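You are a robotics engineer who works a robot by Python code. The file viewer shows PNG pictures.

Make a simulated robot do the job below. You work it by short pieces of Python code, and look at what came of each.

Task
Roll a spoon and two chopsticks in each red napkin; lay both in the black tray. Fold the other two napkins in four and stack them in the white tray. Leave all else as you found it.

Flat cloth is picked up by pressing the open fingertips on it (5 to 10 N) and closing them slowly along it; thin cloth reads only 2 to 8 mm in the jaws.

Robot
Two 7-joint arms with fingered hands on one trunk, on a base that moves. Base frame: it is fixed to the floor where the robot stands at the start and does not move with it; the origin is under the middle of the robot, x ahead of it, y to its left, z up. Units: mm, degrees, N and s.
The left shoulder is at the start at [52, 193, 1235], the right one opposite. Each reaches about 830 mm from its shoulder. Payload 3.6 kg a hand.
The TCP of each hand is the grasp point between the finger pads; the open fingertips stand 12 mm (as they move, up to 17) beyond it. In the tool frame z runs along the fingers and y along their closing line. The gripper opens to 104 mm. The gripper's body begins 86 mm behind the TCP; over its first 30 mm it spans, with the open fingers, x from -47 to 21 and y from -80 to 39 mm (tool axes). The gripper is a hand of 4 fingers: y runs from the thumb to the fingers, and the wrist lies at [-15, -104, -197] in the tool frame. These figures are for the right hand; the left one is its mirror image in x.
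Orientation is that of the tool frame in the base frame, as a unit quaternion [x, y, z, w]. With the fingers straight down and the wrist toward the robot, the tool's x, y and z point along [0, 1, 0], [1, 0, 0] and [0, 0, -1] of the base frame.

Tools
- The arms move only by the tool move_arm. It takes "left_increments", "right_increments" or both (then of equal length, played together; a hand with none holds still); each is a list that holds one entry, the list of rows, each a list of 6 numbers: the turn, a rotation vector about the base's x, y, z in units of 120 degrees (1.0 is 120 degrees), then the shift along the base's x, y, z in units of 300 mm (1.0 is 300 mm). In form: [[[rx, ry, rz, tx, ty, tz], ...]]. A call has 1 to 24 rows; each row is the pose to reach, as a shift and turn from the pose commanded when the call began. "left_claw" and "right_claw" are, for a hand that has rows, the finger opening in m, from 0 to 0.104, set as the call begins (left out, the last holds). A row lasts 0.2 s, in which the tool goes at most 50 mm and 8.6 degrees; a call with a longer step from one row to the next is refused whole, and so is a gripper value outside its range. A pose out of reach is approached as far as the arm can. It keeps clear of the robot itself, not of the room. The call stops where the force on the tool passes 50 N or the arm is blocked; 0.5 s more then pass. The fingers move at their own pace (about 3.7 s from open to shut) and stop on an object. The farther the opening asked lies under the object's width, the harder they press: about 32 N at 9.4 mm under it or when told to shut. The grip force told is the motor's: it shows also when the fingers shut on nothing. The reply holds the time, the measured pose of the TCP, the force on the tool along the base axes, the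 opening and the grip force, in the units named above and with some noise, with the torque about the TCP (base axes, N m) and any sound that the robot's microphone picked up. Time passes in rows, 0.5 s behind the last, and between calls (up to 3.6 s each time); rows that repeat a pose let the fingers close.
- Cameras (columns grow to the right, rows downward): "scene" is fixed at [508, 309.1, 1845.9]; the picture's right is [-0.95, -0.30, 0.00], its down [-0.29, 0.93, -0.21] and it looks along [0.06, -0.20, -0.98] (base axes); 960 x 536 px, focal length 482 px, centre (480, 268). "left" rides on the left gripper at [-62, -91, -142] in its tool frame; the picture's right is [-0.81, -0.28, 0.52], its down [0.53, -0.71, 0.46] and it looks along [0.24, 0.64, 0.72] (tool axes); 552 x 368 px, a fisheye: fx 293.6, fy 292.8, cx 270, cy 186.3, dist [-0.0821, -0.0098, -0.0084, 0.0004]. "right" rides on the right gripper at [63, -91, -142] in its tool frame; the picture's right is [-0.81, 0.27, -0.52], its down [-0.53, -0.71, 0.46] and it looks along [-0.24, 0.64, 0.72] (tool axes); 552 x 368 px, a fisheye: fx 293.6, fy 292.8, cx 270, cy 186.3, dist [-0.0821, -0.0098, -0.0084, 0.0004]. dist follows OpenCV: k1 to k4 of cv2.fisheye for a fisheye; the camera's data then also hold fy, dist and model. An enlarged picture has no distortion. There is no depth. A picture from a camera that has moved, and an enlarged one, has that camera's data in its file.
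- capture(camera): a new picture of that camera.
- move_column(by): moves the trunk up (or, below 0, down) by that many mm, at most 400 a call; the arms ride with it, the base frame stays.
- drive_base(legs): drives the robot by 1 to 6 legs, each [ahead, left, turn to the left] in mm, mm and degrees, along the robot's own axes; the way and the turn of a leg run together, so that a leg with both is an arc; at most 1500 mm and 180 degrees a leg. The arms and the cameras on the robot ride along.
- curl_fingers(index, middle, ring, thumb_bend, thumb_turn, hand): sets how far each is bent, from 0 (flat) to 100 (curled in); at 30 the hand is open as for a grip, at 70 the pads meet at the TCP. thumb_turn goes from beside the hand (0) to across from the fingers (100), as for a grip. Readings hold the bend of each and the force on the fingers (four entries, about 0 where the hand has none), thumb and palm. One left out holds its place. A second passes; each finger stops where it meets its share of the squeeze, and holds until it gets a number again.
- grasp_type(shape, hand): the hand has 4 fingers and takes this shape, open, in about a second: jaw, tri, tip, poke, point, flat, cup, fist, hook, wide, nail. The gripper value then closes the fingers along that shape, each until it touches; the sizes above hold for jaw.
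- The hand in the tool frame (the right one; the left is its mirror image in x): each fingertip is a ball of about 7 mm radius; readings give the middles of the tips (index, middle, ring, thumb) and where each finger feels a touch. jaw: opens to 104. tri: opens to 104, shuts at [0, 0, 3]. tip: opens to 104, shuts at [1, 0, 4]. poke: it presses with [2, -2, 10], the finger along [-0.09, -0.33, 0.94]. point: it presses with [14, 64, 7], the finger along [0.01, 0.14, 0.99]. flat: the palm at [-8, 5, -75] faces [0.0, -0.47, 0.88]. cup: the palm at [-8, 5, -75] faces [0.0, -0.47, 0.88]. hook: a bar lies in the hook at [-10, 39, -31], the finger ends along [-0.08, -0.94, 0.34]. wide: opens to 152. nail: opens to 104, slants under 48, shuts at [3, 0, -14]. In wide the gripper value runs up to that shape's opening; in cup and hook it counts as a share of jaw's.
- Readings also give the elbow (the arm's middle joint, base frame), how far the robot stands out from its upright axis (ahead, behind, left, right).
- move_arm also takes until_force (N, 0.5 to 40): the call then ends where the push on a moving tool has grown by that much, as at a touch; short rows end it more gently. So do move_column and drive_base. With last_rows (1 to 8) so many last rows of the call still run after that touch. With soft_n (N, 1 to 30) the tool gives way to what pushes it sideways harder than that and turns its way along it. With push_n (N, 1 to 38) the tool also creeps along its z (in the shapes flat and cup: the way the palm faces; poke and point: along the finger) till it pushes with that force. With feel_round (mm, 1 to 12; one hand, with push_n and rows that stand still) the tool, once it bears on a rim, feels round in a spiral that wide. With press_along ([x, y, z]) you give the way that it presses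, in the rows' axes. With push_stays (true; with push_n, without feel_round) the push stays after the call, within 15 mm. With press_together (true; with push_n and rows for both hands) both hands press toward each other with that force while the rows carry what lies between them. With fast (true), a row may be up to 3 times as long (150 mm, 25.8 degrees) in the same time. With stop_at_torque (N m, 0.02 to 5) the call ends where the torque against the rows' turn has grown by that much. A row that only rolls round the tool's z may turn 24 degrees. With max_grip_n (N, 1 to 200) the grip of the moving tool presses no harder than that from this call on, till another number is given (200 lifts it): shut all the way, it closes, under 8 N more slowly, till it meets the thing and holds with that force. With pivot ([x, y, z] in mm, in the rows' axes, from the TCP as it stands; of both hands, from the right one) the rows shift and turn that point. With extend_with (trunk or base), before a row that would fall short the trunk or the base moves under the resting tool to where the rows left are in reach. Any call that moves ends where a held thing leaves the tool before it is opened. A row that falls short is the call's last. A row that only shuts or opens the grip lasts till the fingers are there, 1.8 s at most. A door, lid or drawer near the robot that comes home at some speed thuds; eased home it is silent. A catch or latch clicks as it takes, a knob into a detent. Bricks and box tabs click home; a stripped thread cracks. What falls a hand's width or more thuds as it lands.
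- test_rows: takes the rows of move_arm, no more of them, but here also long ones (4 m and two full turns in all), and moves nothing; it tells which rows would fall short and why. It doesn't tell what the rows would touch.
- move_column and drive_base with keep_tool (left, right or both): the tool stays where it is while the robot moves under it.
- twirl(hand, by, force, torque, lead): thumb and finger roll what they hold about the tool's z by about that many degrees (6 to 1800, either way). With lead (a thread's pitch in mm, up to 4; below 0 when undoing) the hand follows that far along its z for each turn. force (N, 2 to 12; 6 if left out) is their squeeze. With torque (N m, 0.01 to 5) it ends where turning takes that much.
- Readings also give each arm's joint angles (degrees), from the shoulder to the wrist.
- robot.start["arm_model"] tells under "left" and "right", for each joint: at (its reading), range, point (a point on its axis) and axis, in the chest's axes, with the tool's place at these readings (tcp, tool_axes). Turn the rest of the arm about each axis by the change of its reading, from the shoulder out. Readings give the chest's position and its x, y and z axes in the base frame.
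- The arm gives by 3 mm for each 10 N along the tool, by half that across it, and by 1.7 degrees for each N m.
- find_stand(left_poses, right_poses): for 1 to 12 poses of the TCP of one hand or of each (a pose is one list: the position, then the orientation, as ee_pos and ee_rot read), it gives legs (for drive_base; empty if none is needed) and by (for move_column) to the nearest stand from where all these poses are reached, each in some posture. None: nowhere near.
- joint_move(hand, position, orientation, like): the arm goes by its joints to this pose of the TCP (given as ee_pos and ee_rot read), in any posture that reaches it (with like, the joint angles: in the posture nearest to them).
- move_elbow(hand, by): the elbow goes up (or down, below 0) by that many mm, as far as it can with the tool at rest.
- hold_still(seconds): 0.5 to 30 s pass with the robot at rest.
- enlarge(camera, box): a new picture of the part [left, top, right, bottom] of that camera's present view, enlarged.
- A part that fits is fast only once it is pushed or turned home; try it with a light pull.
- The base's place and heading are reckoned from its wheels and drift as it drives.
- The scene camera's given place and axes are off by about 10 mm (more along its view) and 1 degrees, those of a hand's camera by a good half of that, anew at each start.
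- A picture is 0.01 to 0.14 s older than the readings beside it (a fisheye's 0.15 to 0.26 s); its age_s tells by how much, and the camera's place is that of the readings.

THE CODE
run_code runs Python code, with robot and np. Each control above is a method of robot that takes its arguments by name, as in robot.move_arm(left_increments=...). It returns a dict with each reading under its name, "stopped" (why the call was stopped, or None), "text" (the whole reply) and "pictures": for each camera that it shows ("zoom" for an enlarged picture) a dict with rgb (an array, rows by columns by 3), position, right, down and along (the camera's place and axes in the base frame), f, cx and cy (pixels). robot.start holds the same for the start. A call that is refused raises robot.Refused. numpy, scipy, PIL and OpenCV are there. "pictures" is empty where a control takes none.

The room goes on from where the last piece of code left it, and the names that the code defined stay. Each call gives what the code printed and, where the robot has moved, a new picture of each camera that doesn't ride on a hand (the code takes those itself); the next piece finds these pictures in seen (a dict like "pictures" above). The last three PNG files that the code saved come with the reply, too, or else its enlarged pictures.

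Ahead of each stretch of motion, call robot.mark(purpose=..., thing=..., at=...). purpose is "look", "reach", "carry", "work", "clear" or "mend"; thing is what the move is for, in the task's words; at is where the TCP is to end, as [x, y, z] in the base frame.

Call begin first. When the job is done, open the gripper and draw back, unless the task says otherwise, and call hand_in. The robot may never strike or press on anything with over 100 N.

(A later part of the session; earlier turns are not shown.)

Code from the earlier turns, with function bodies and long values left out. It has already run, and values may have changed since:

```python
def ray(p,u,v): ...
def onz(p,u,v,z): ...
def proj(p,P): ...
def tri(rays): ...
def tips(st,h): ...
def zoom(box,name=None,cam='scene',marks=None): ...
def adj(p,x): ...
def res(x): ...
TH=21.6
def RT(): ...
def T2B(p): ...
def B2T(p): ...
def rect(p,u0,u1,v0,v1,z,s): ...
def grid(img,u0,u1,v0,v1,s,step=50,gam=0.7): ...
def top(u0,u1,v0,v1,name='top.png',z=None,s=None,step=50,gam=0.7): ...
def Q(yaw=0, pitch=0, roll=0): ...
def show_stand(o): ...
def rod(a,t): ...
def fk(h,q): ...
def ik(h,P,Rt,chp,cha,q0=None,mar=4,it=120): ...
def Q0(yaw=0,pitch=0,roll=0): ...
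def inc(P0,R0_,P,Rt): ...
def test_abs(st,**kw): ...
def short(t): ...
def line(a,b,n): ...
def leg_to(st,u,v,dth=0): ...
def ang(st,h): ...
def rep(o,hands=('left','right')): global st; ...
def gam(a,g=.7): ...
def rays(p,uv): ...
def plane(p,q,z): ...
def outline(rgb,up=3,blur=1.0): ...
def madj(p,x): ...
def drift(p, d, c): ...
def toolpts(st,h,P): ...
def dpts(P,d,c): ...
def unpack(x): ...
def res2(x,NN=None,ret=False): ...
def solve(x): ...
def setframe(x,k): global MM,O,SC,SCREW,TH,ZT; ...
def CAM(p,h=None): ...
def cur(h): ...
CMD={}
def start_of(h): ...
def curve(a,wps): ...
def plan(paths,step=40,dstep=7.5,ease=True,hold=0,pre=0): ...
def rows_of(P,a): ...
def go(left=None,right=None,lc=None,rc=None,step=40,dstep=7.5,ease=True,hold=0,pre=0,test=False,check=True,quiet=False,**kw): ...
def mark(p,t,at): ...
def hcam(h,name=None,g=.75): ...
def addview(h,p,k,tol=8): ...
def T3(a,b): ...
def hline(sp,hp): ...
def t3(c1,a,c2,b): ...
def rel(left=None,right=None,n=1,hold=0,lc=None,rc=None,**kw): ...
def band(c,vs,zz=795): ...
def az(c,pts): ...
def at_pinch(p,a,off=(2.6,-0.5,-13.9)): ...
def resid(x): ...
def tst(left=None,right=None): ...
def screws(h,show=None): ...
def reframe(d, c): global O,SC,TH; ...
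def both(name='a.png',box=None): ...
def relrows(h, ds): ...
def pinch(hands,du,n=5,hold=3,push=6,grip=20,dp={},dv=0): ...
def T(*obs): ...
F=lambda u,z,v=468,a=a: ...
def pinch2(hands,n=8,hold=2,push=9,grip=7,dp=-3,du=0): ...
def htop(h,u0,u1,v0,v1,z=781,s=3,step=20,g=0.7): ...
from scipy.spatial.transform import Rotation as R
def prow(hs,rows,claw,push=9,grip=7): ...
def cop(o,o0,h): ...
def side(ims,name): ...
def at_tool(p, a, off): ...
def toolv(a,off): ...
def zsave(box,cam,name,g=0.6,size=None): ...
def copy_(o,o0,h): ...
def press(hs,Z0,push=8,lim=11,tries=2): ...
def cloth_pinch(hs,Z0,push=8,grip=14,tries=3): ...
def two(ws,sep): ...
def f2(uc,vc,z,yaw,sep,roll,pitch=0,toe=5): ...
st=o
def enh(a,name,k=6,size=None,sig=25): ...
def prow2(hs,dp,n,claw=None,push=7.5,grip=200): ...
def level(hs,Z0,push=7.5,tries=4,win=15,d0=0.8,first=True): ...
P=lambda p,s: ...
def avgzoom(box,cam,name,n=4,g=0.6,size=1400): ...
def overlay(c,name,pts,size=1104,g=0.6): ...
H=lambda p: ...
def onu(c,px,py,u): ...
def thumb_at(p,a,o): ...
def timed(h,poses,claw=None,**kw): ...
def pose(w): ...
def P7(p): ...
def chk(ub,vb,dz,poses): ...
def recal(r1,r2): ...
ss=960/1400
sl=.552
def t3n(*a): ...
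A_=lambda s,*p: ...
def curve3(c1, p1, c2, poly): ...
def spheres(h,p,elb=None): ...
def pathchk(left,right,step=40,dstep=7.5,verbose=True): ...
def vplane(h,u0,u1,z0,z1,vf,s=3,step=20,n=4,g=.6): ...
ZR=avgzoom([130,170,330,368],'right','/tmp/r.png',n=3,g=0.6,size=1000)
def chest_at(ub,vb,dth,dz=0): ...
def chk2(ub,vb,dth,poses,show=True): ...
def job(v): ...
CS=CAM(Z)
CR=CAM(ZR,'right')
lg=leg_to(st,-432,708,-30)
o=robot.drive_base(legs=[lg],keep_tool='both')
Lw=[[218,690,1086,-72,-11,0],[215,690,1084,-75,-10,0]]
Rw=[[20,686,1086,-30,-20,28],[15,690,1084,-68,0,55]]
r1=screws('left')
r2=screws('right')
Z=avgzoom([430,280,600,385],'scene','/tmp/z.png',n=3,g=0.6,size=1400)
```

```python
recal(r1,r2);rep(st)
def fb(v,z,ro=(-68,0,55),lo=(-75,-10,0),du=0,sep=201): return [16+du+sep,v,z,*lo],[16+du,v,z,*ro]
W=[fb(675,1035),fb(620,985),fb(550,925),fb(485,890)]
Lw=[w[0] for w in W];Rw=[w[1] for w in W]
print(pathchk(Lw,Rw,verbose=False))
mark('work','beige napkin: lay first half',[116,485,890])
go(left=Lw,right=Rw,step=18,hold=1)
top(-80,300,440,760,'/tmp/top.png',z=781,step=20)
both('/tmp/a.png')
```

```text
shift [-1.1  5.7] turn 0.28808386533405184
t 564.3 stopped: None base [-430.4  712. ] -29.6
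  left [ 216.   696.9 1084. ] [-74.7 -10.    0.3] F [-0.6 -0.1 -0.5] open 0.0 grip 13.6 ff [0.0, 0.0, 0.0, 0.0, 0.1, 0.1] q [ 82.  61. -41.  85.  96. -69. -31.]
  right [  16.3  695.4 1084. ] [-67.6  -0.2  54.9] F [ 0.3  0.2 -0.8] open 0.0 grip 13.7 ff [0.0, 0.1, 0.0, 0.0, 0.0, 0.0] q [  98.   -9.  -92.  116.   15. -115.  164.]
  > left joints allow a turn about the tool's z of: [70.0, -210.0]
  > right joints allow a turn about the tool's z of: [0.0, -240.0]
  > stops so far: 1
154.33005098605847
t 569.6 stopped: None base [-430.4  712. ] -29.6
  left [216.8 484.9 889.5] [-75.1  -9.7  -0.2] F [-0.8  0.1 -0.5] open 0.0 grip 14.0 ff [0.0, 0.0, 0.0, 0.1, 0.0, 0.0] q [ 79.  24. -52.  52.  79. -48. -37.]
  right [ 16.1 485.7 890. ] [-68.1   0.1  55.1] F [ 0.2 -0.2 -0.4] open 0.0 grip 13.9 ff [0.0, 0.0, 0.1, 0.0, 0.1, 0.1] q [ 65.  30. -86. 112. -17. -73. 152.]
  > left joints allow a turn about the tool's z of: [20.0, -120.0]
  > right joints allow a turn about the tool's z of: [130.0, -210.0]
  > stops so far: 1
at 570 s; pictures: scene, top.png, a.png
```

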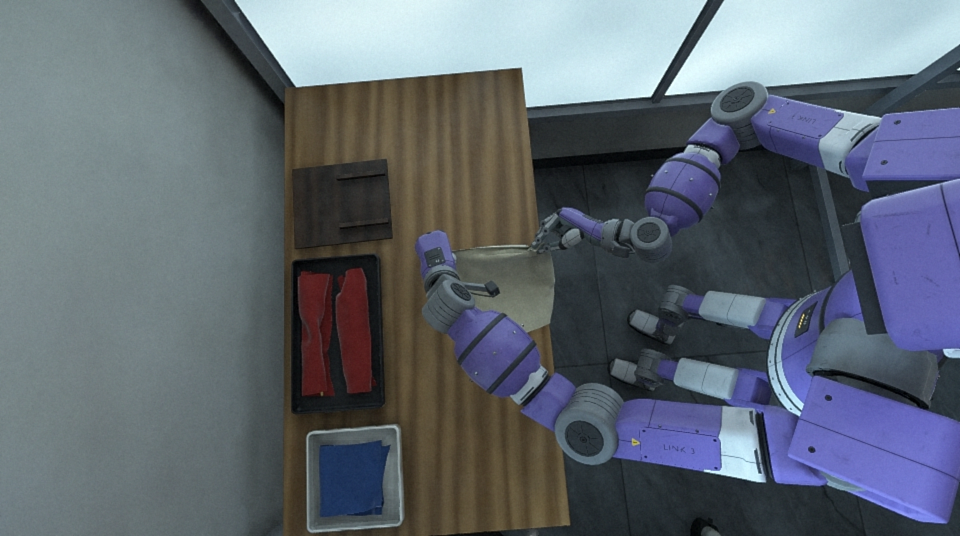

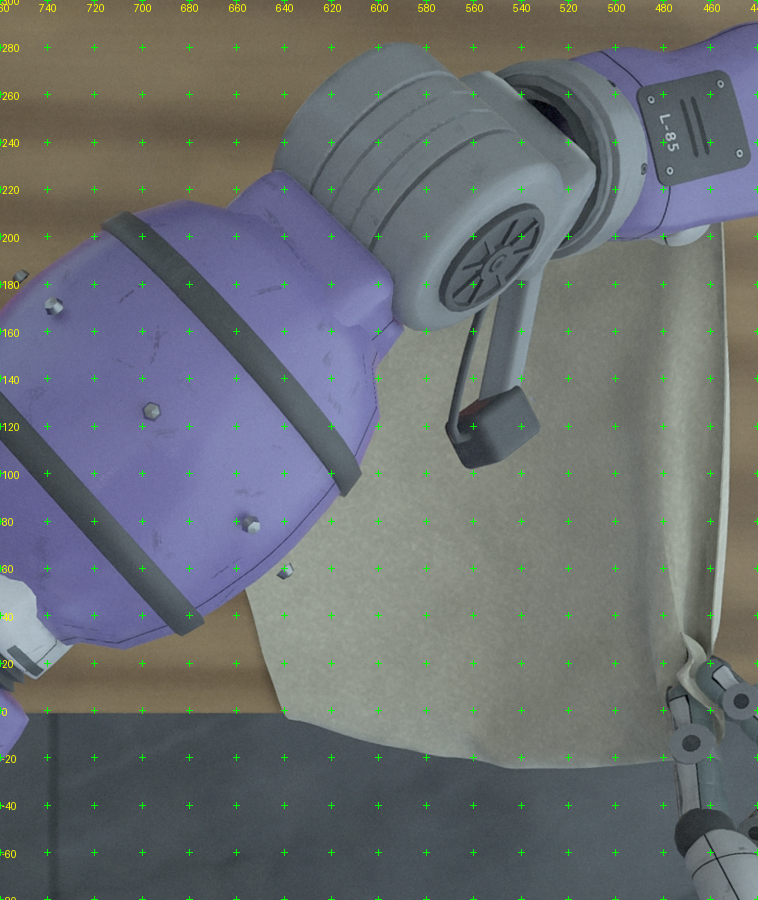

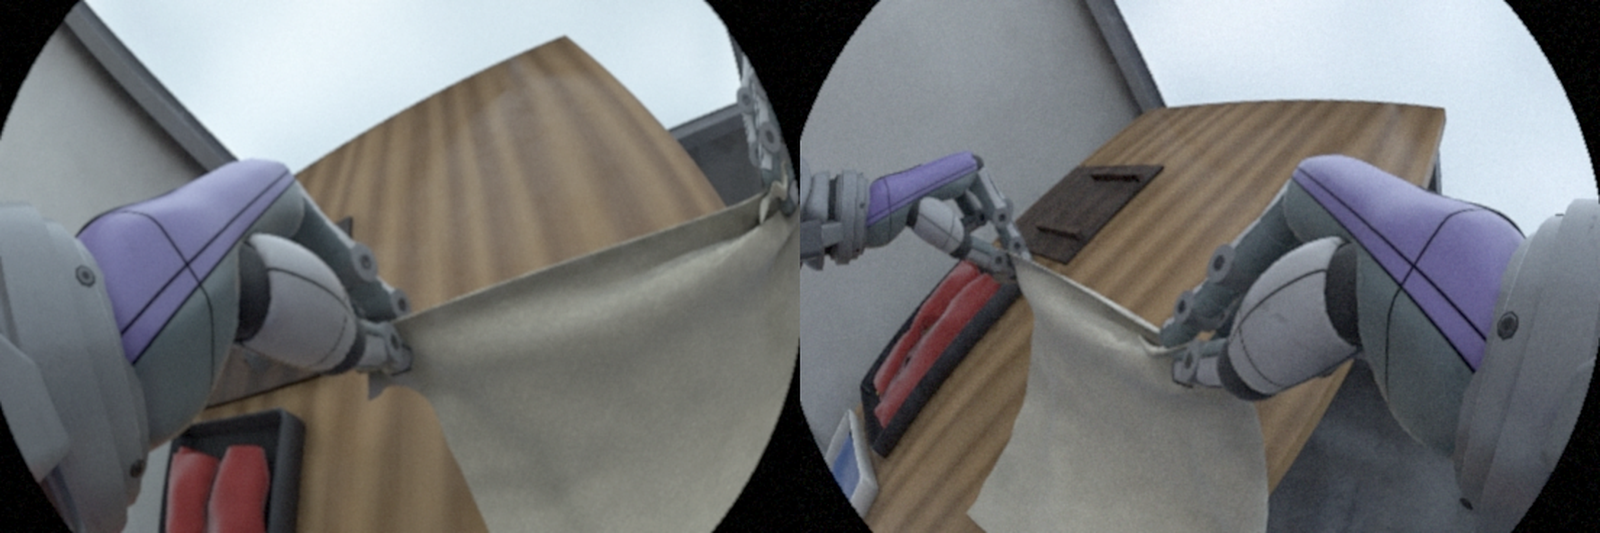

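```python
Z=avgzoom([490,255,590,345],'scene','/tmp/z.png',n=6,g=0.7,size=1400)
side([htop('right',-60,300,480,760,z=781,s=2.5,step=20),htop('left',-60,300,480,760,z=781,s=2.5,step=20)],'/tmp/h.png')
```

```text
at 570 s; pictures: z.png, h.png
```

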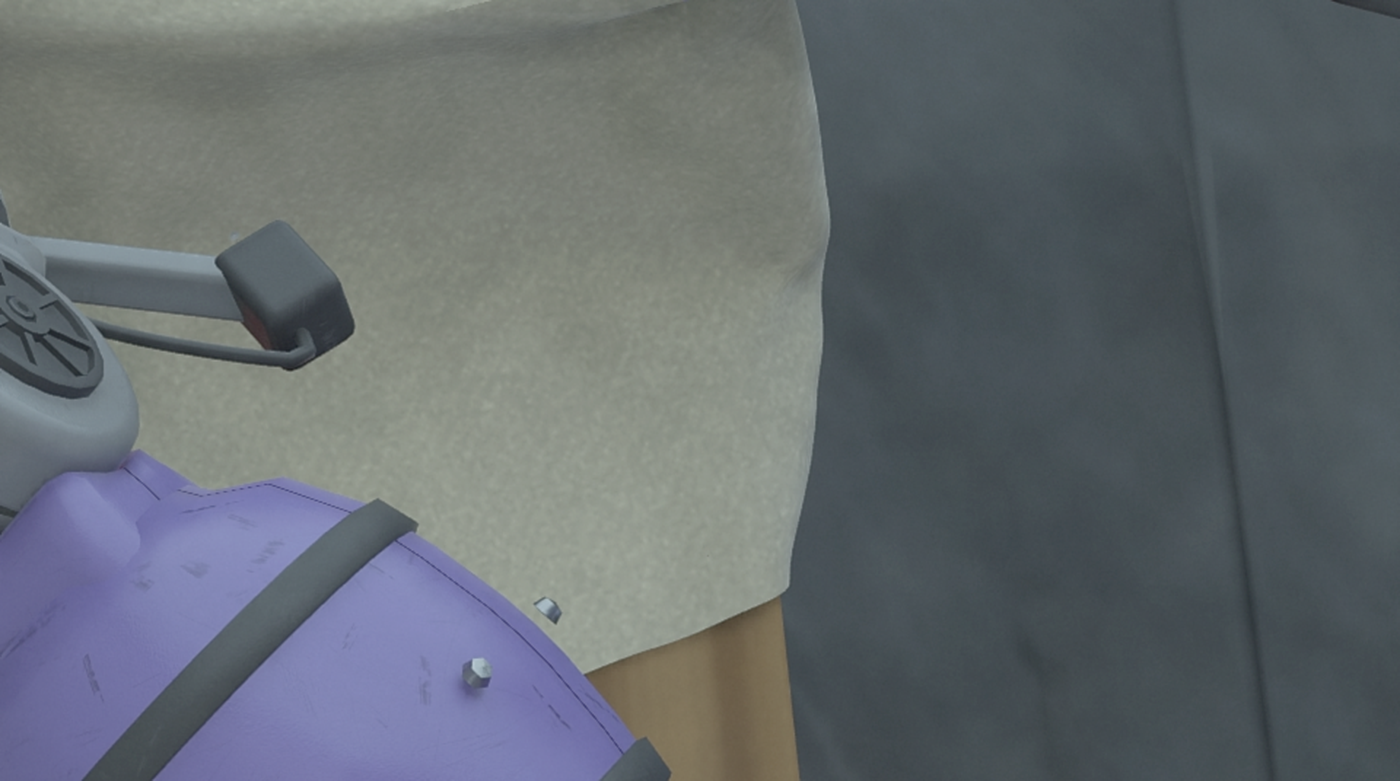

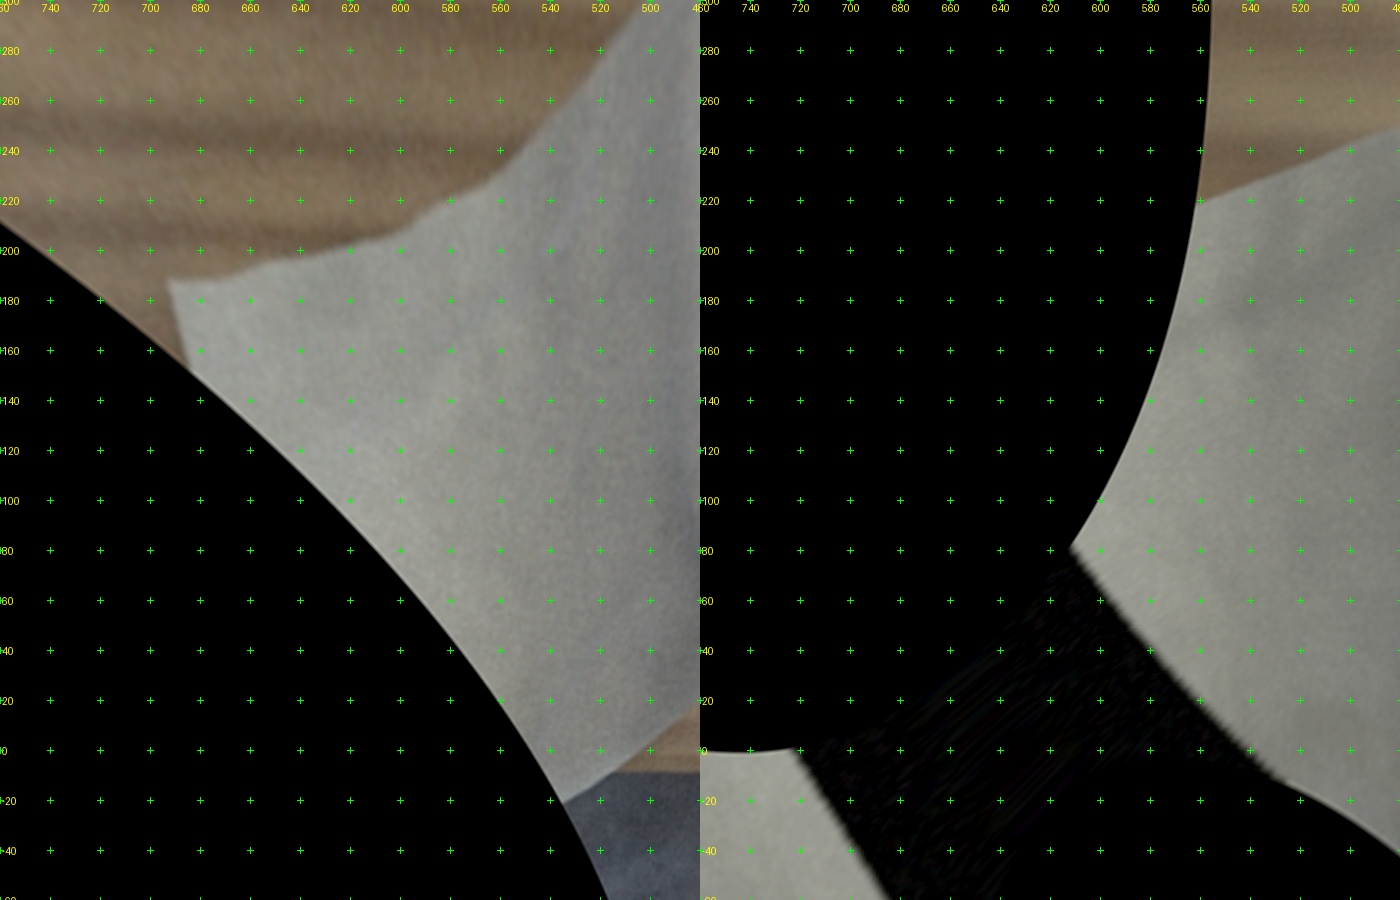

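```python
def legs_uv(ds):
    h=st['robot x, y, heading'][2]-TH
    return [[*[float(a) for a in R.from_euler('z',-h,degrees=True).apply([d[0],d[1],0])[:2]],0.] for d in ds]
mark('mend','beige napkin: draw its hanging corner back onto the table',[165,360,890])
o=robot.drive_base(legs=legs_uv([(50,-55),(0,-70)]));rep(o);CMD.clear()
print(B2T(st['right_elbow']))
top(-60,330,330,680,'/tmp/top.png',z=781,step=20)
side([htop('right',-60,330,360,660,z=781,s=2.5,step=20)],'/tmp/h.png')
```

```text
t 571.8 stopped: None base [-381.   586.1] -29.6
  left [266.5 360.2 889.8] [-75.3 -10.   -0.2] F [-0.9  0.  -0.2] open 0.0 grip 14.1 ff [0.0, 0.0, 0.1, 0.1, 0.1, 0.0] q [ 79.  24. -52.  53.  80. -48. -37.]
  right [ 65.6 361.7 890.2] [-68.3   0.1  55.1] F [ 0.7 -0.4 -0.5] open 0.0 grip 13.8 ff [0.0, 0.0, 0.0, 0.0, 0.0, 0.0] q [ 65.  30. -86. 112. -17. -73. 152.]
  > stops so far: 1
[-324.9  183.5 1029. ]
at 572 s; pictures: scene, top.png, h.png
```

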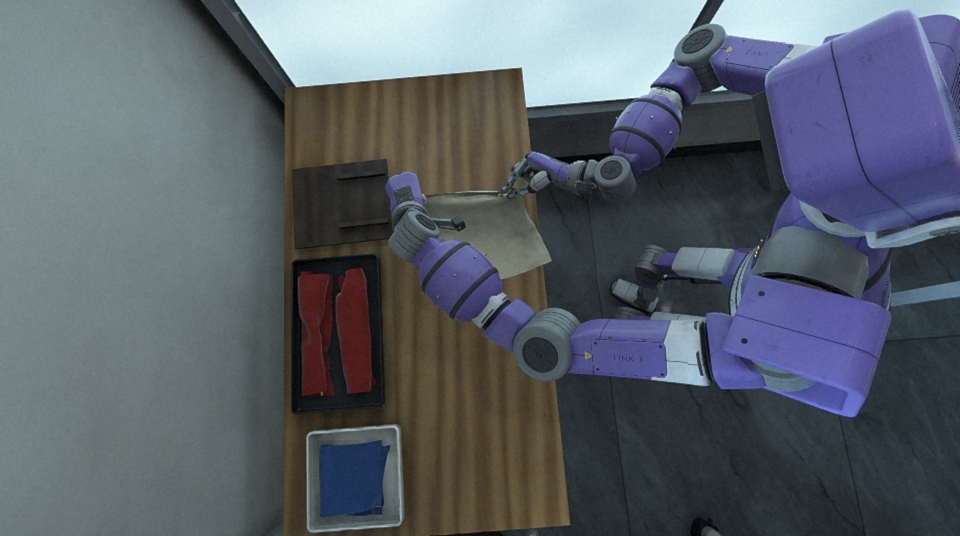

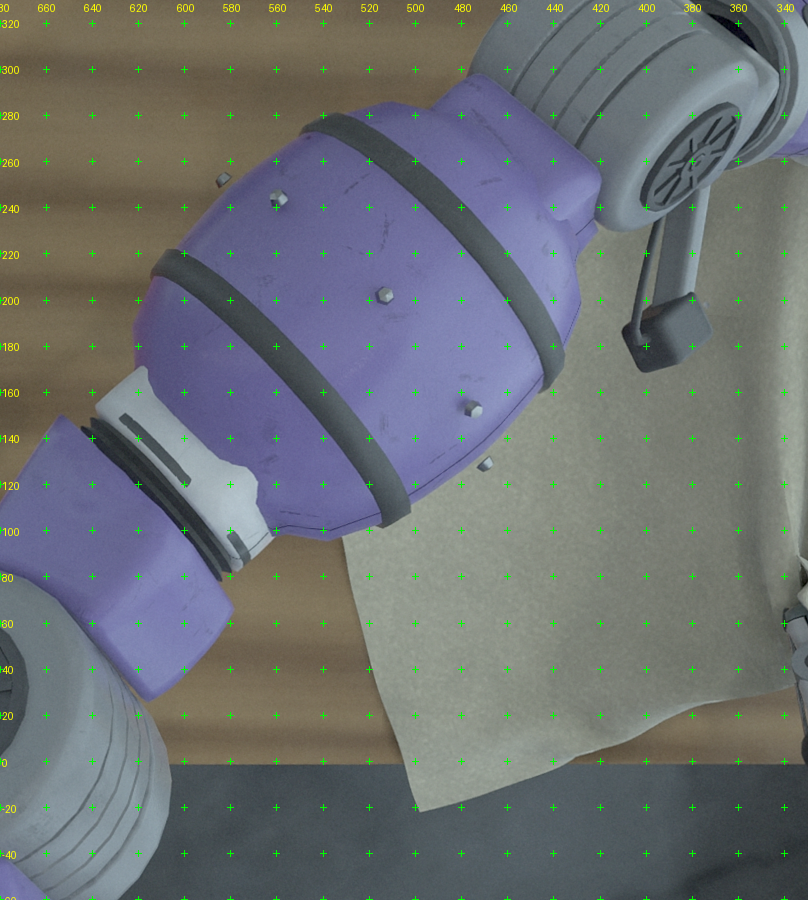

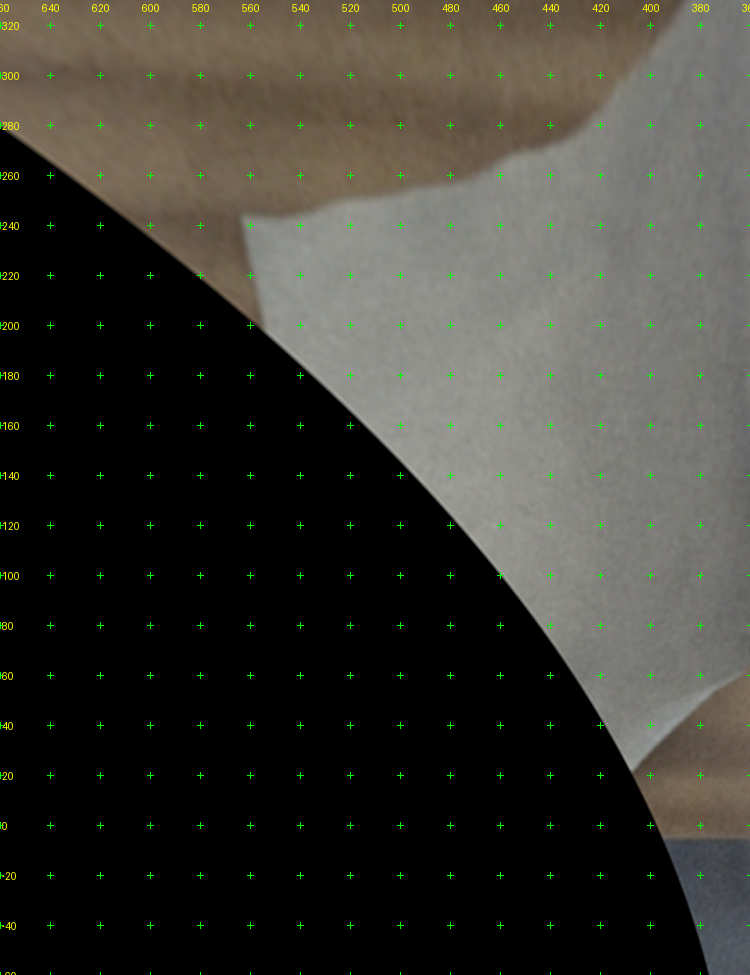

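```python
Lw=[[250,330,894,-75,-10,0],[224,294,898,-75,-10,0]]
Rw=[[52,342,868,-68,0,55],[29,296,850,-68,0,55]]
print(pathchk(Lw,Rw,verbose=False))
mark('work','beige napkin: square the lower half to the table edge',[126,295,874])
go(left=Lw,right=Rw,step=12,hold=1)
print(B2T(st['right_elbow']))
top(-60,330,260,600,'/tmp/top.png',z=781,step=20)
side([htop('right',-60,330,300,600,z=781,s=2.5,step=20)],'/tmp/h.png')
```

```text
159.1243155840608
t 574.1 stopped: None base [-381.   585.9] -29.6
  left [223.9 294.3 897.6] [-74.8 -10.1  -0.2] F [-1.3  0.  -0.9] open 0.0 grip 13.6 ff [0.0, 0.0, 0.0, 0.0, 0.0, 0.1] q [ 80.  18. -56.  56.  70. -46. -23.]
  right [ 29.4 296.  850.7] [-67.8   0.   55.2] F [ 0.9 -0.1  0.1] open 0.0 grip 14.7 ff [0.1, 0.1, 0.0, 0.0, 0.0, 0.1] q [ 55.  41. -79. 110. -23. -59. 154.]
  > left joints allow a turn about the tool's z of: [20.0, -110.0]
  > right joints allow a turn about the tool's z of: [140.0, -200.0]
  > stops so far: 1
[-394.7  164.2 1026. ]
at 574 s; pictures: scene, top.png, h.png
```

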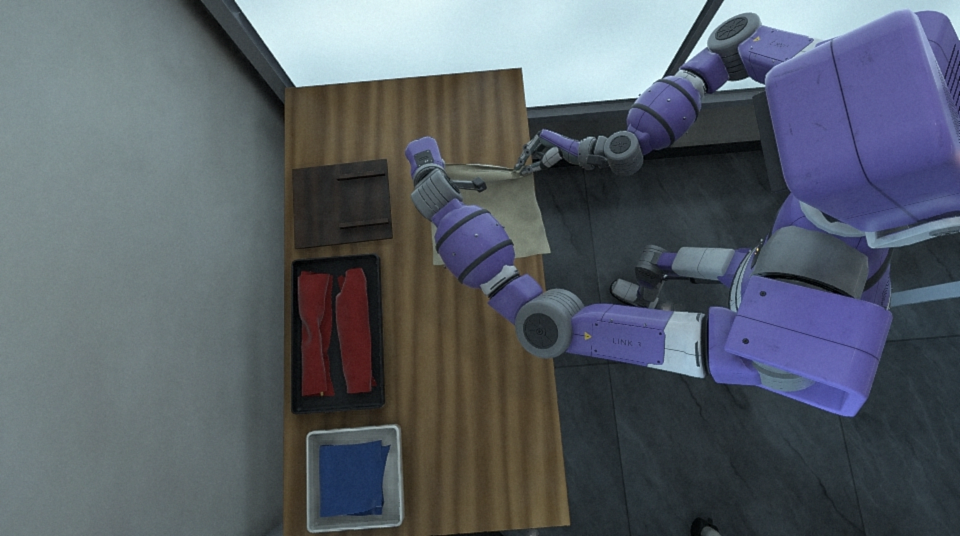

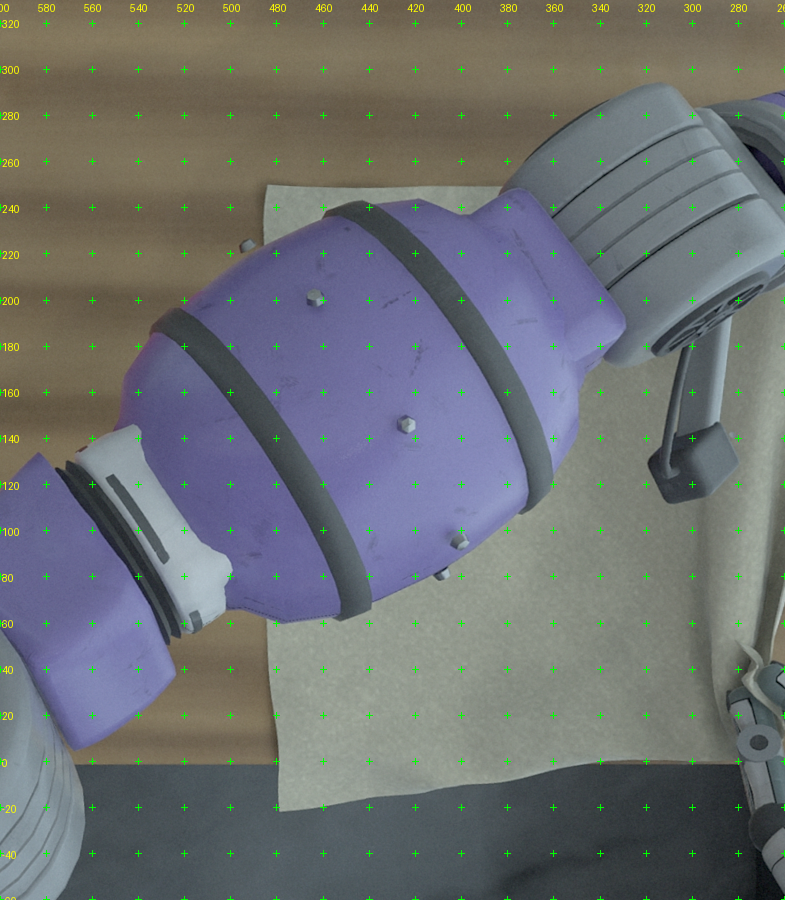

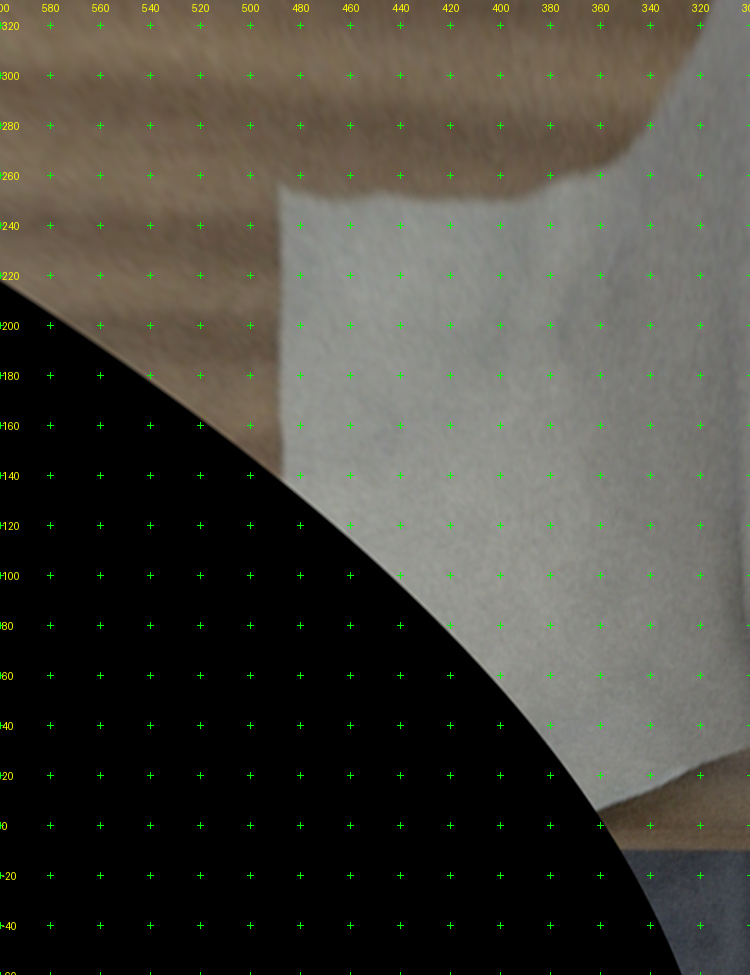

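```python
Lw=[[206,345,914,-75,-10,0],[203,405,868,-75,-15,0],[201,464,812,-75,-22,0]]
Rw=[[10,340,864,-55,-12,48],[6,385,842,-15,-36,22],[4,422,813,25,-42,0]]
print(pathchk(Lw,Rw,verbose=False))
mark('work','beige napkin: first fold',[102,445,812])
go(left=Lw,right=Rw,step=16,hold=1)
top(-60,300,300,560,'/tmp/top.png',z=783,step=20)
both('/tmp/a.png')
```

```text
156.63380536204562
t 578.0 stopped: None base [-381.   585.9] -29.6
  left [200.9 464.6 811.8] [-74.8 -22.    0.1] F [-0.6 -0.6 -0.4] open 0.0 grip 14.0 ff [0.1, 0.1, 0.0, 0.0, 0.1, 0.1] q [ 51.  43. -44.  78.  96. -29. -54.]
  right [  3.8 422.7 812.3] [ 25.1 -41.9  -0.1] F [ 0.1 -0.1 -0.5] open 0.0 grip 13.7 ff [0.0, 0.0, 0.0, 0.0, 0.0, 0.0] q [  68.   39. -103.  100.  -82.  -28.  133.]
  > left joints allow a turn about the tool's z of: [90.0, 0.0]
  > right joints allow a turn about the tool's z of: [210.0, -100.0]
  > stops so far: 1
at 578 s; pictures: scene, top.png, a.png
```

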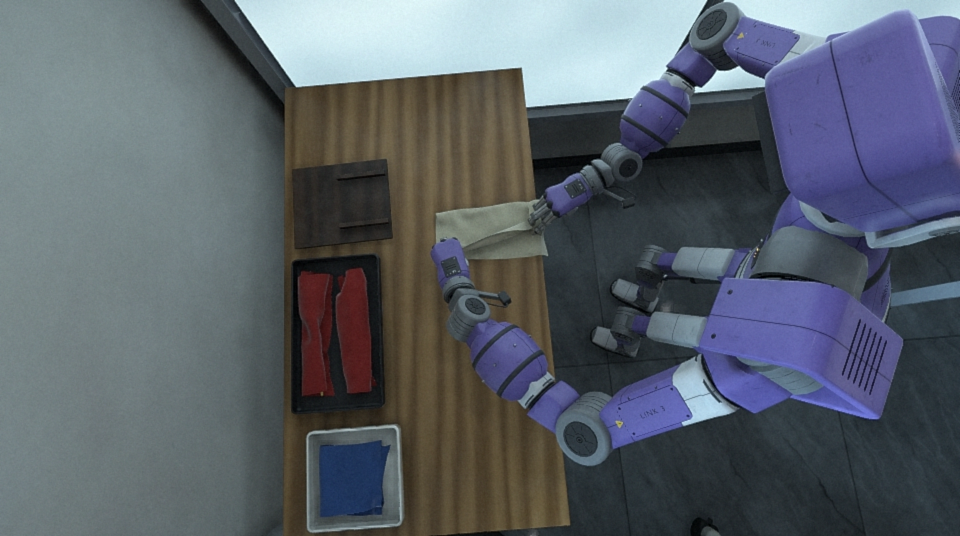

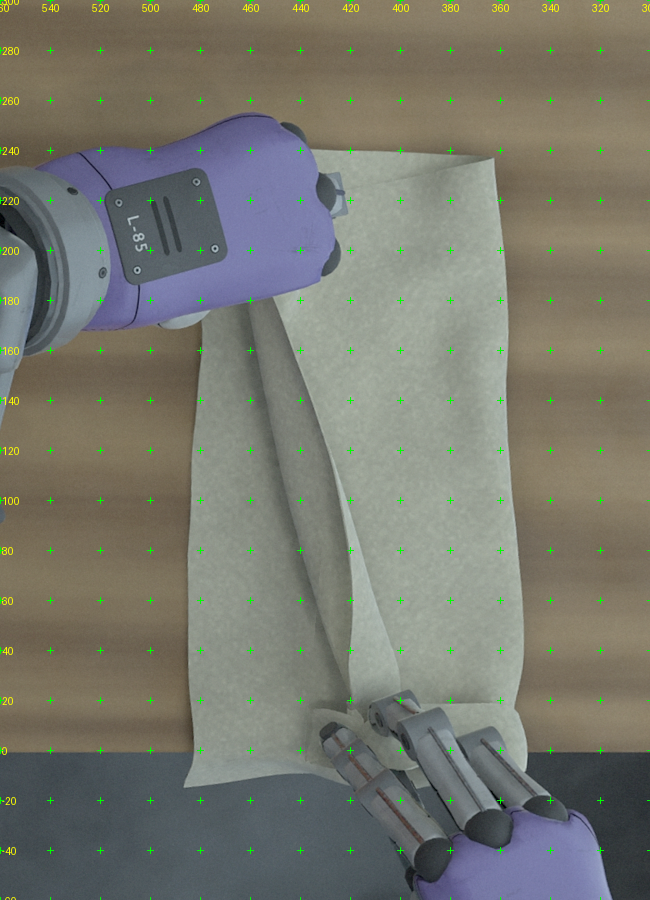

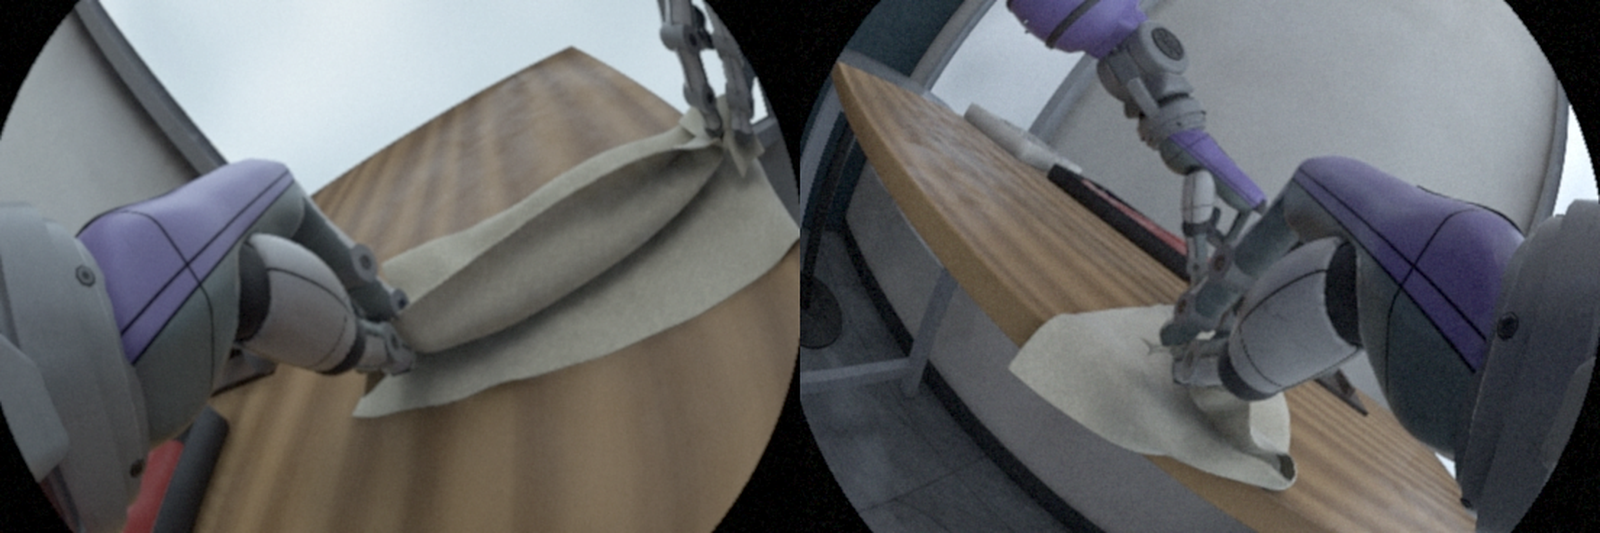

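```python
Z=avgzoom([490,190,570,265],'scene','/tmp/z.png',n=6,g=0.7,size=1400)
ZL=avgzoom([400,40,552,190],'left','/tmp/l.png',n=6,g=0.6,size=1000)
ZR=avgzoom([150,180,370,350],'right','/tmp/r.png',n=6,g=0.6,size=1000)
```

```text
at 578 s; pictures: z.png, l.png, r.png
```

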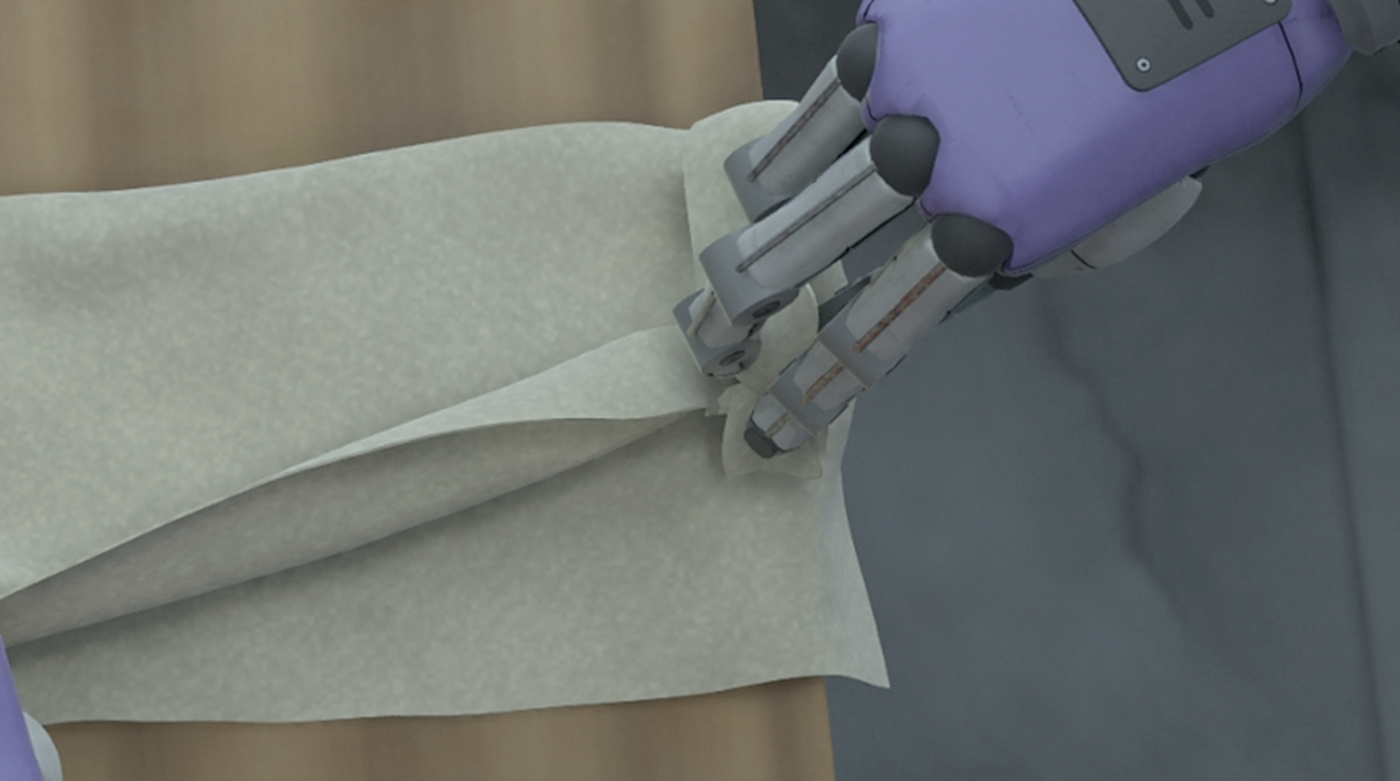

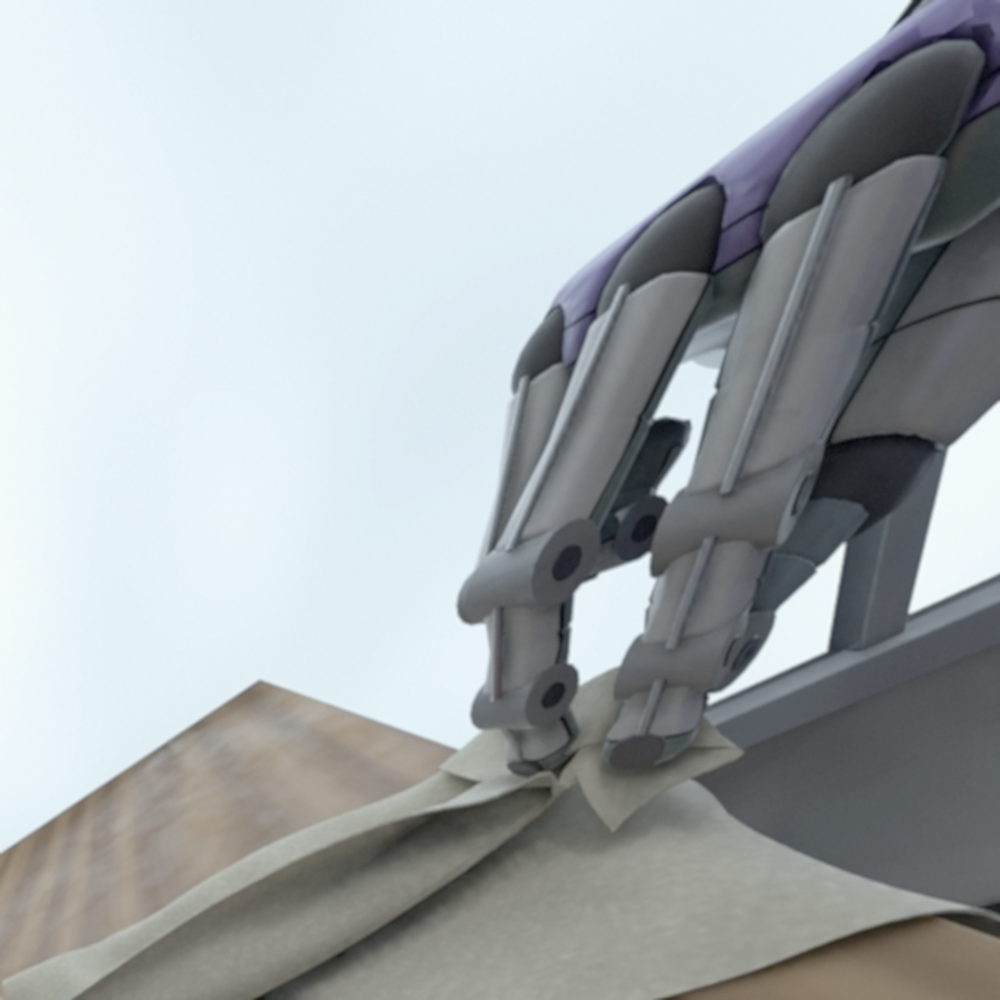

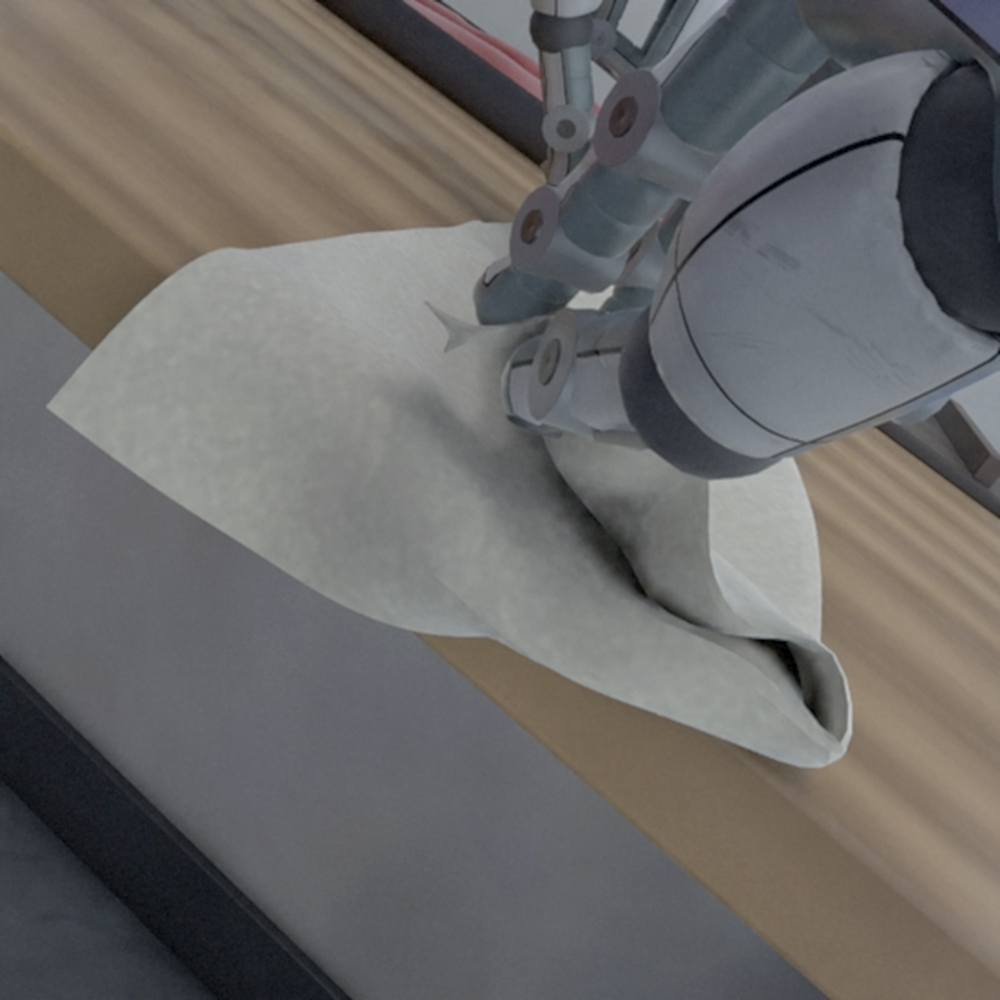

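```python
mark('clear','beige napkin: near corner',[-60,440,835])
go(right=[[2,424,816,25,-42,0],[-22,432,824,22,-44,0],[-60,440,835,15,-48,0]],rc=36,pre=6,step=14,hold=1)
top(-60,300,300,560,'/tmp/top.png',z=783,step=20)
both('/tmp/a.png')
Z=avgzoom([490,190,570,265],'scene','/tmp/z.png',n=4,g=0.7,size=1400)
```

```text
t 581.9 stopped: None base [-381.   585.9] -29.6
  right [-60.  440.1 834.9] [ 15.2 -47.9   0.2] F [ 0.1 -0.1 -0.4] open 35.6 grip 0.0 ff [0.0, 0.0, 0.0, 0.1, 0.0, 0.0] q [  57.   44. -103.  112.  -79.  -46.  119.]
  > right joints allow a turn about the tool's z of: [170.0, -270.0]
  > stops so far: 1
at 582 s; pictures: scene, top.png, a.png, z.png
```

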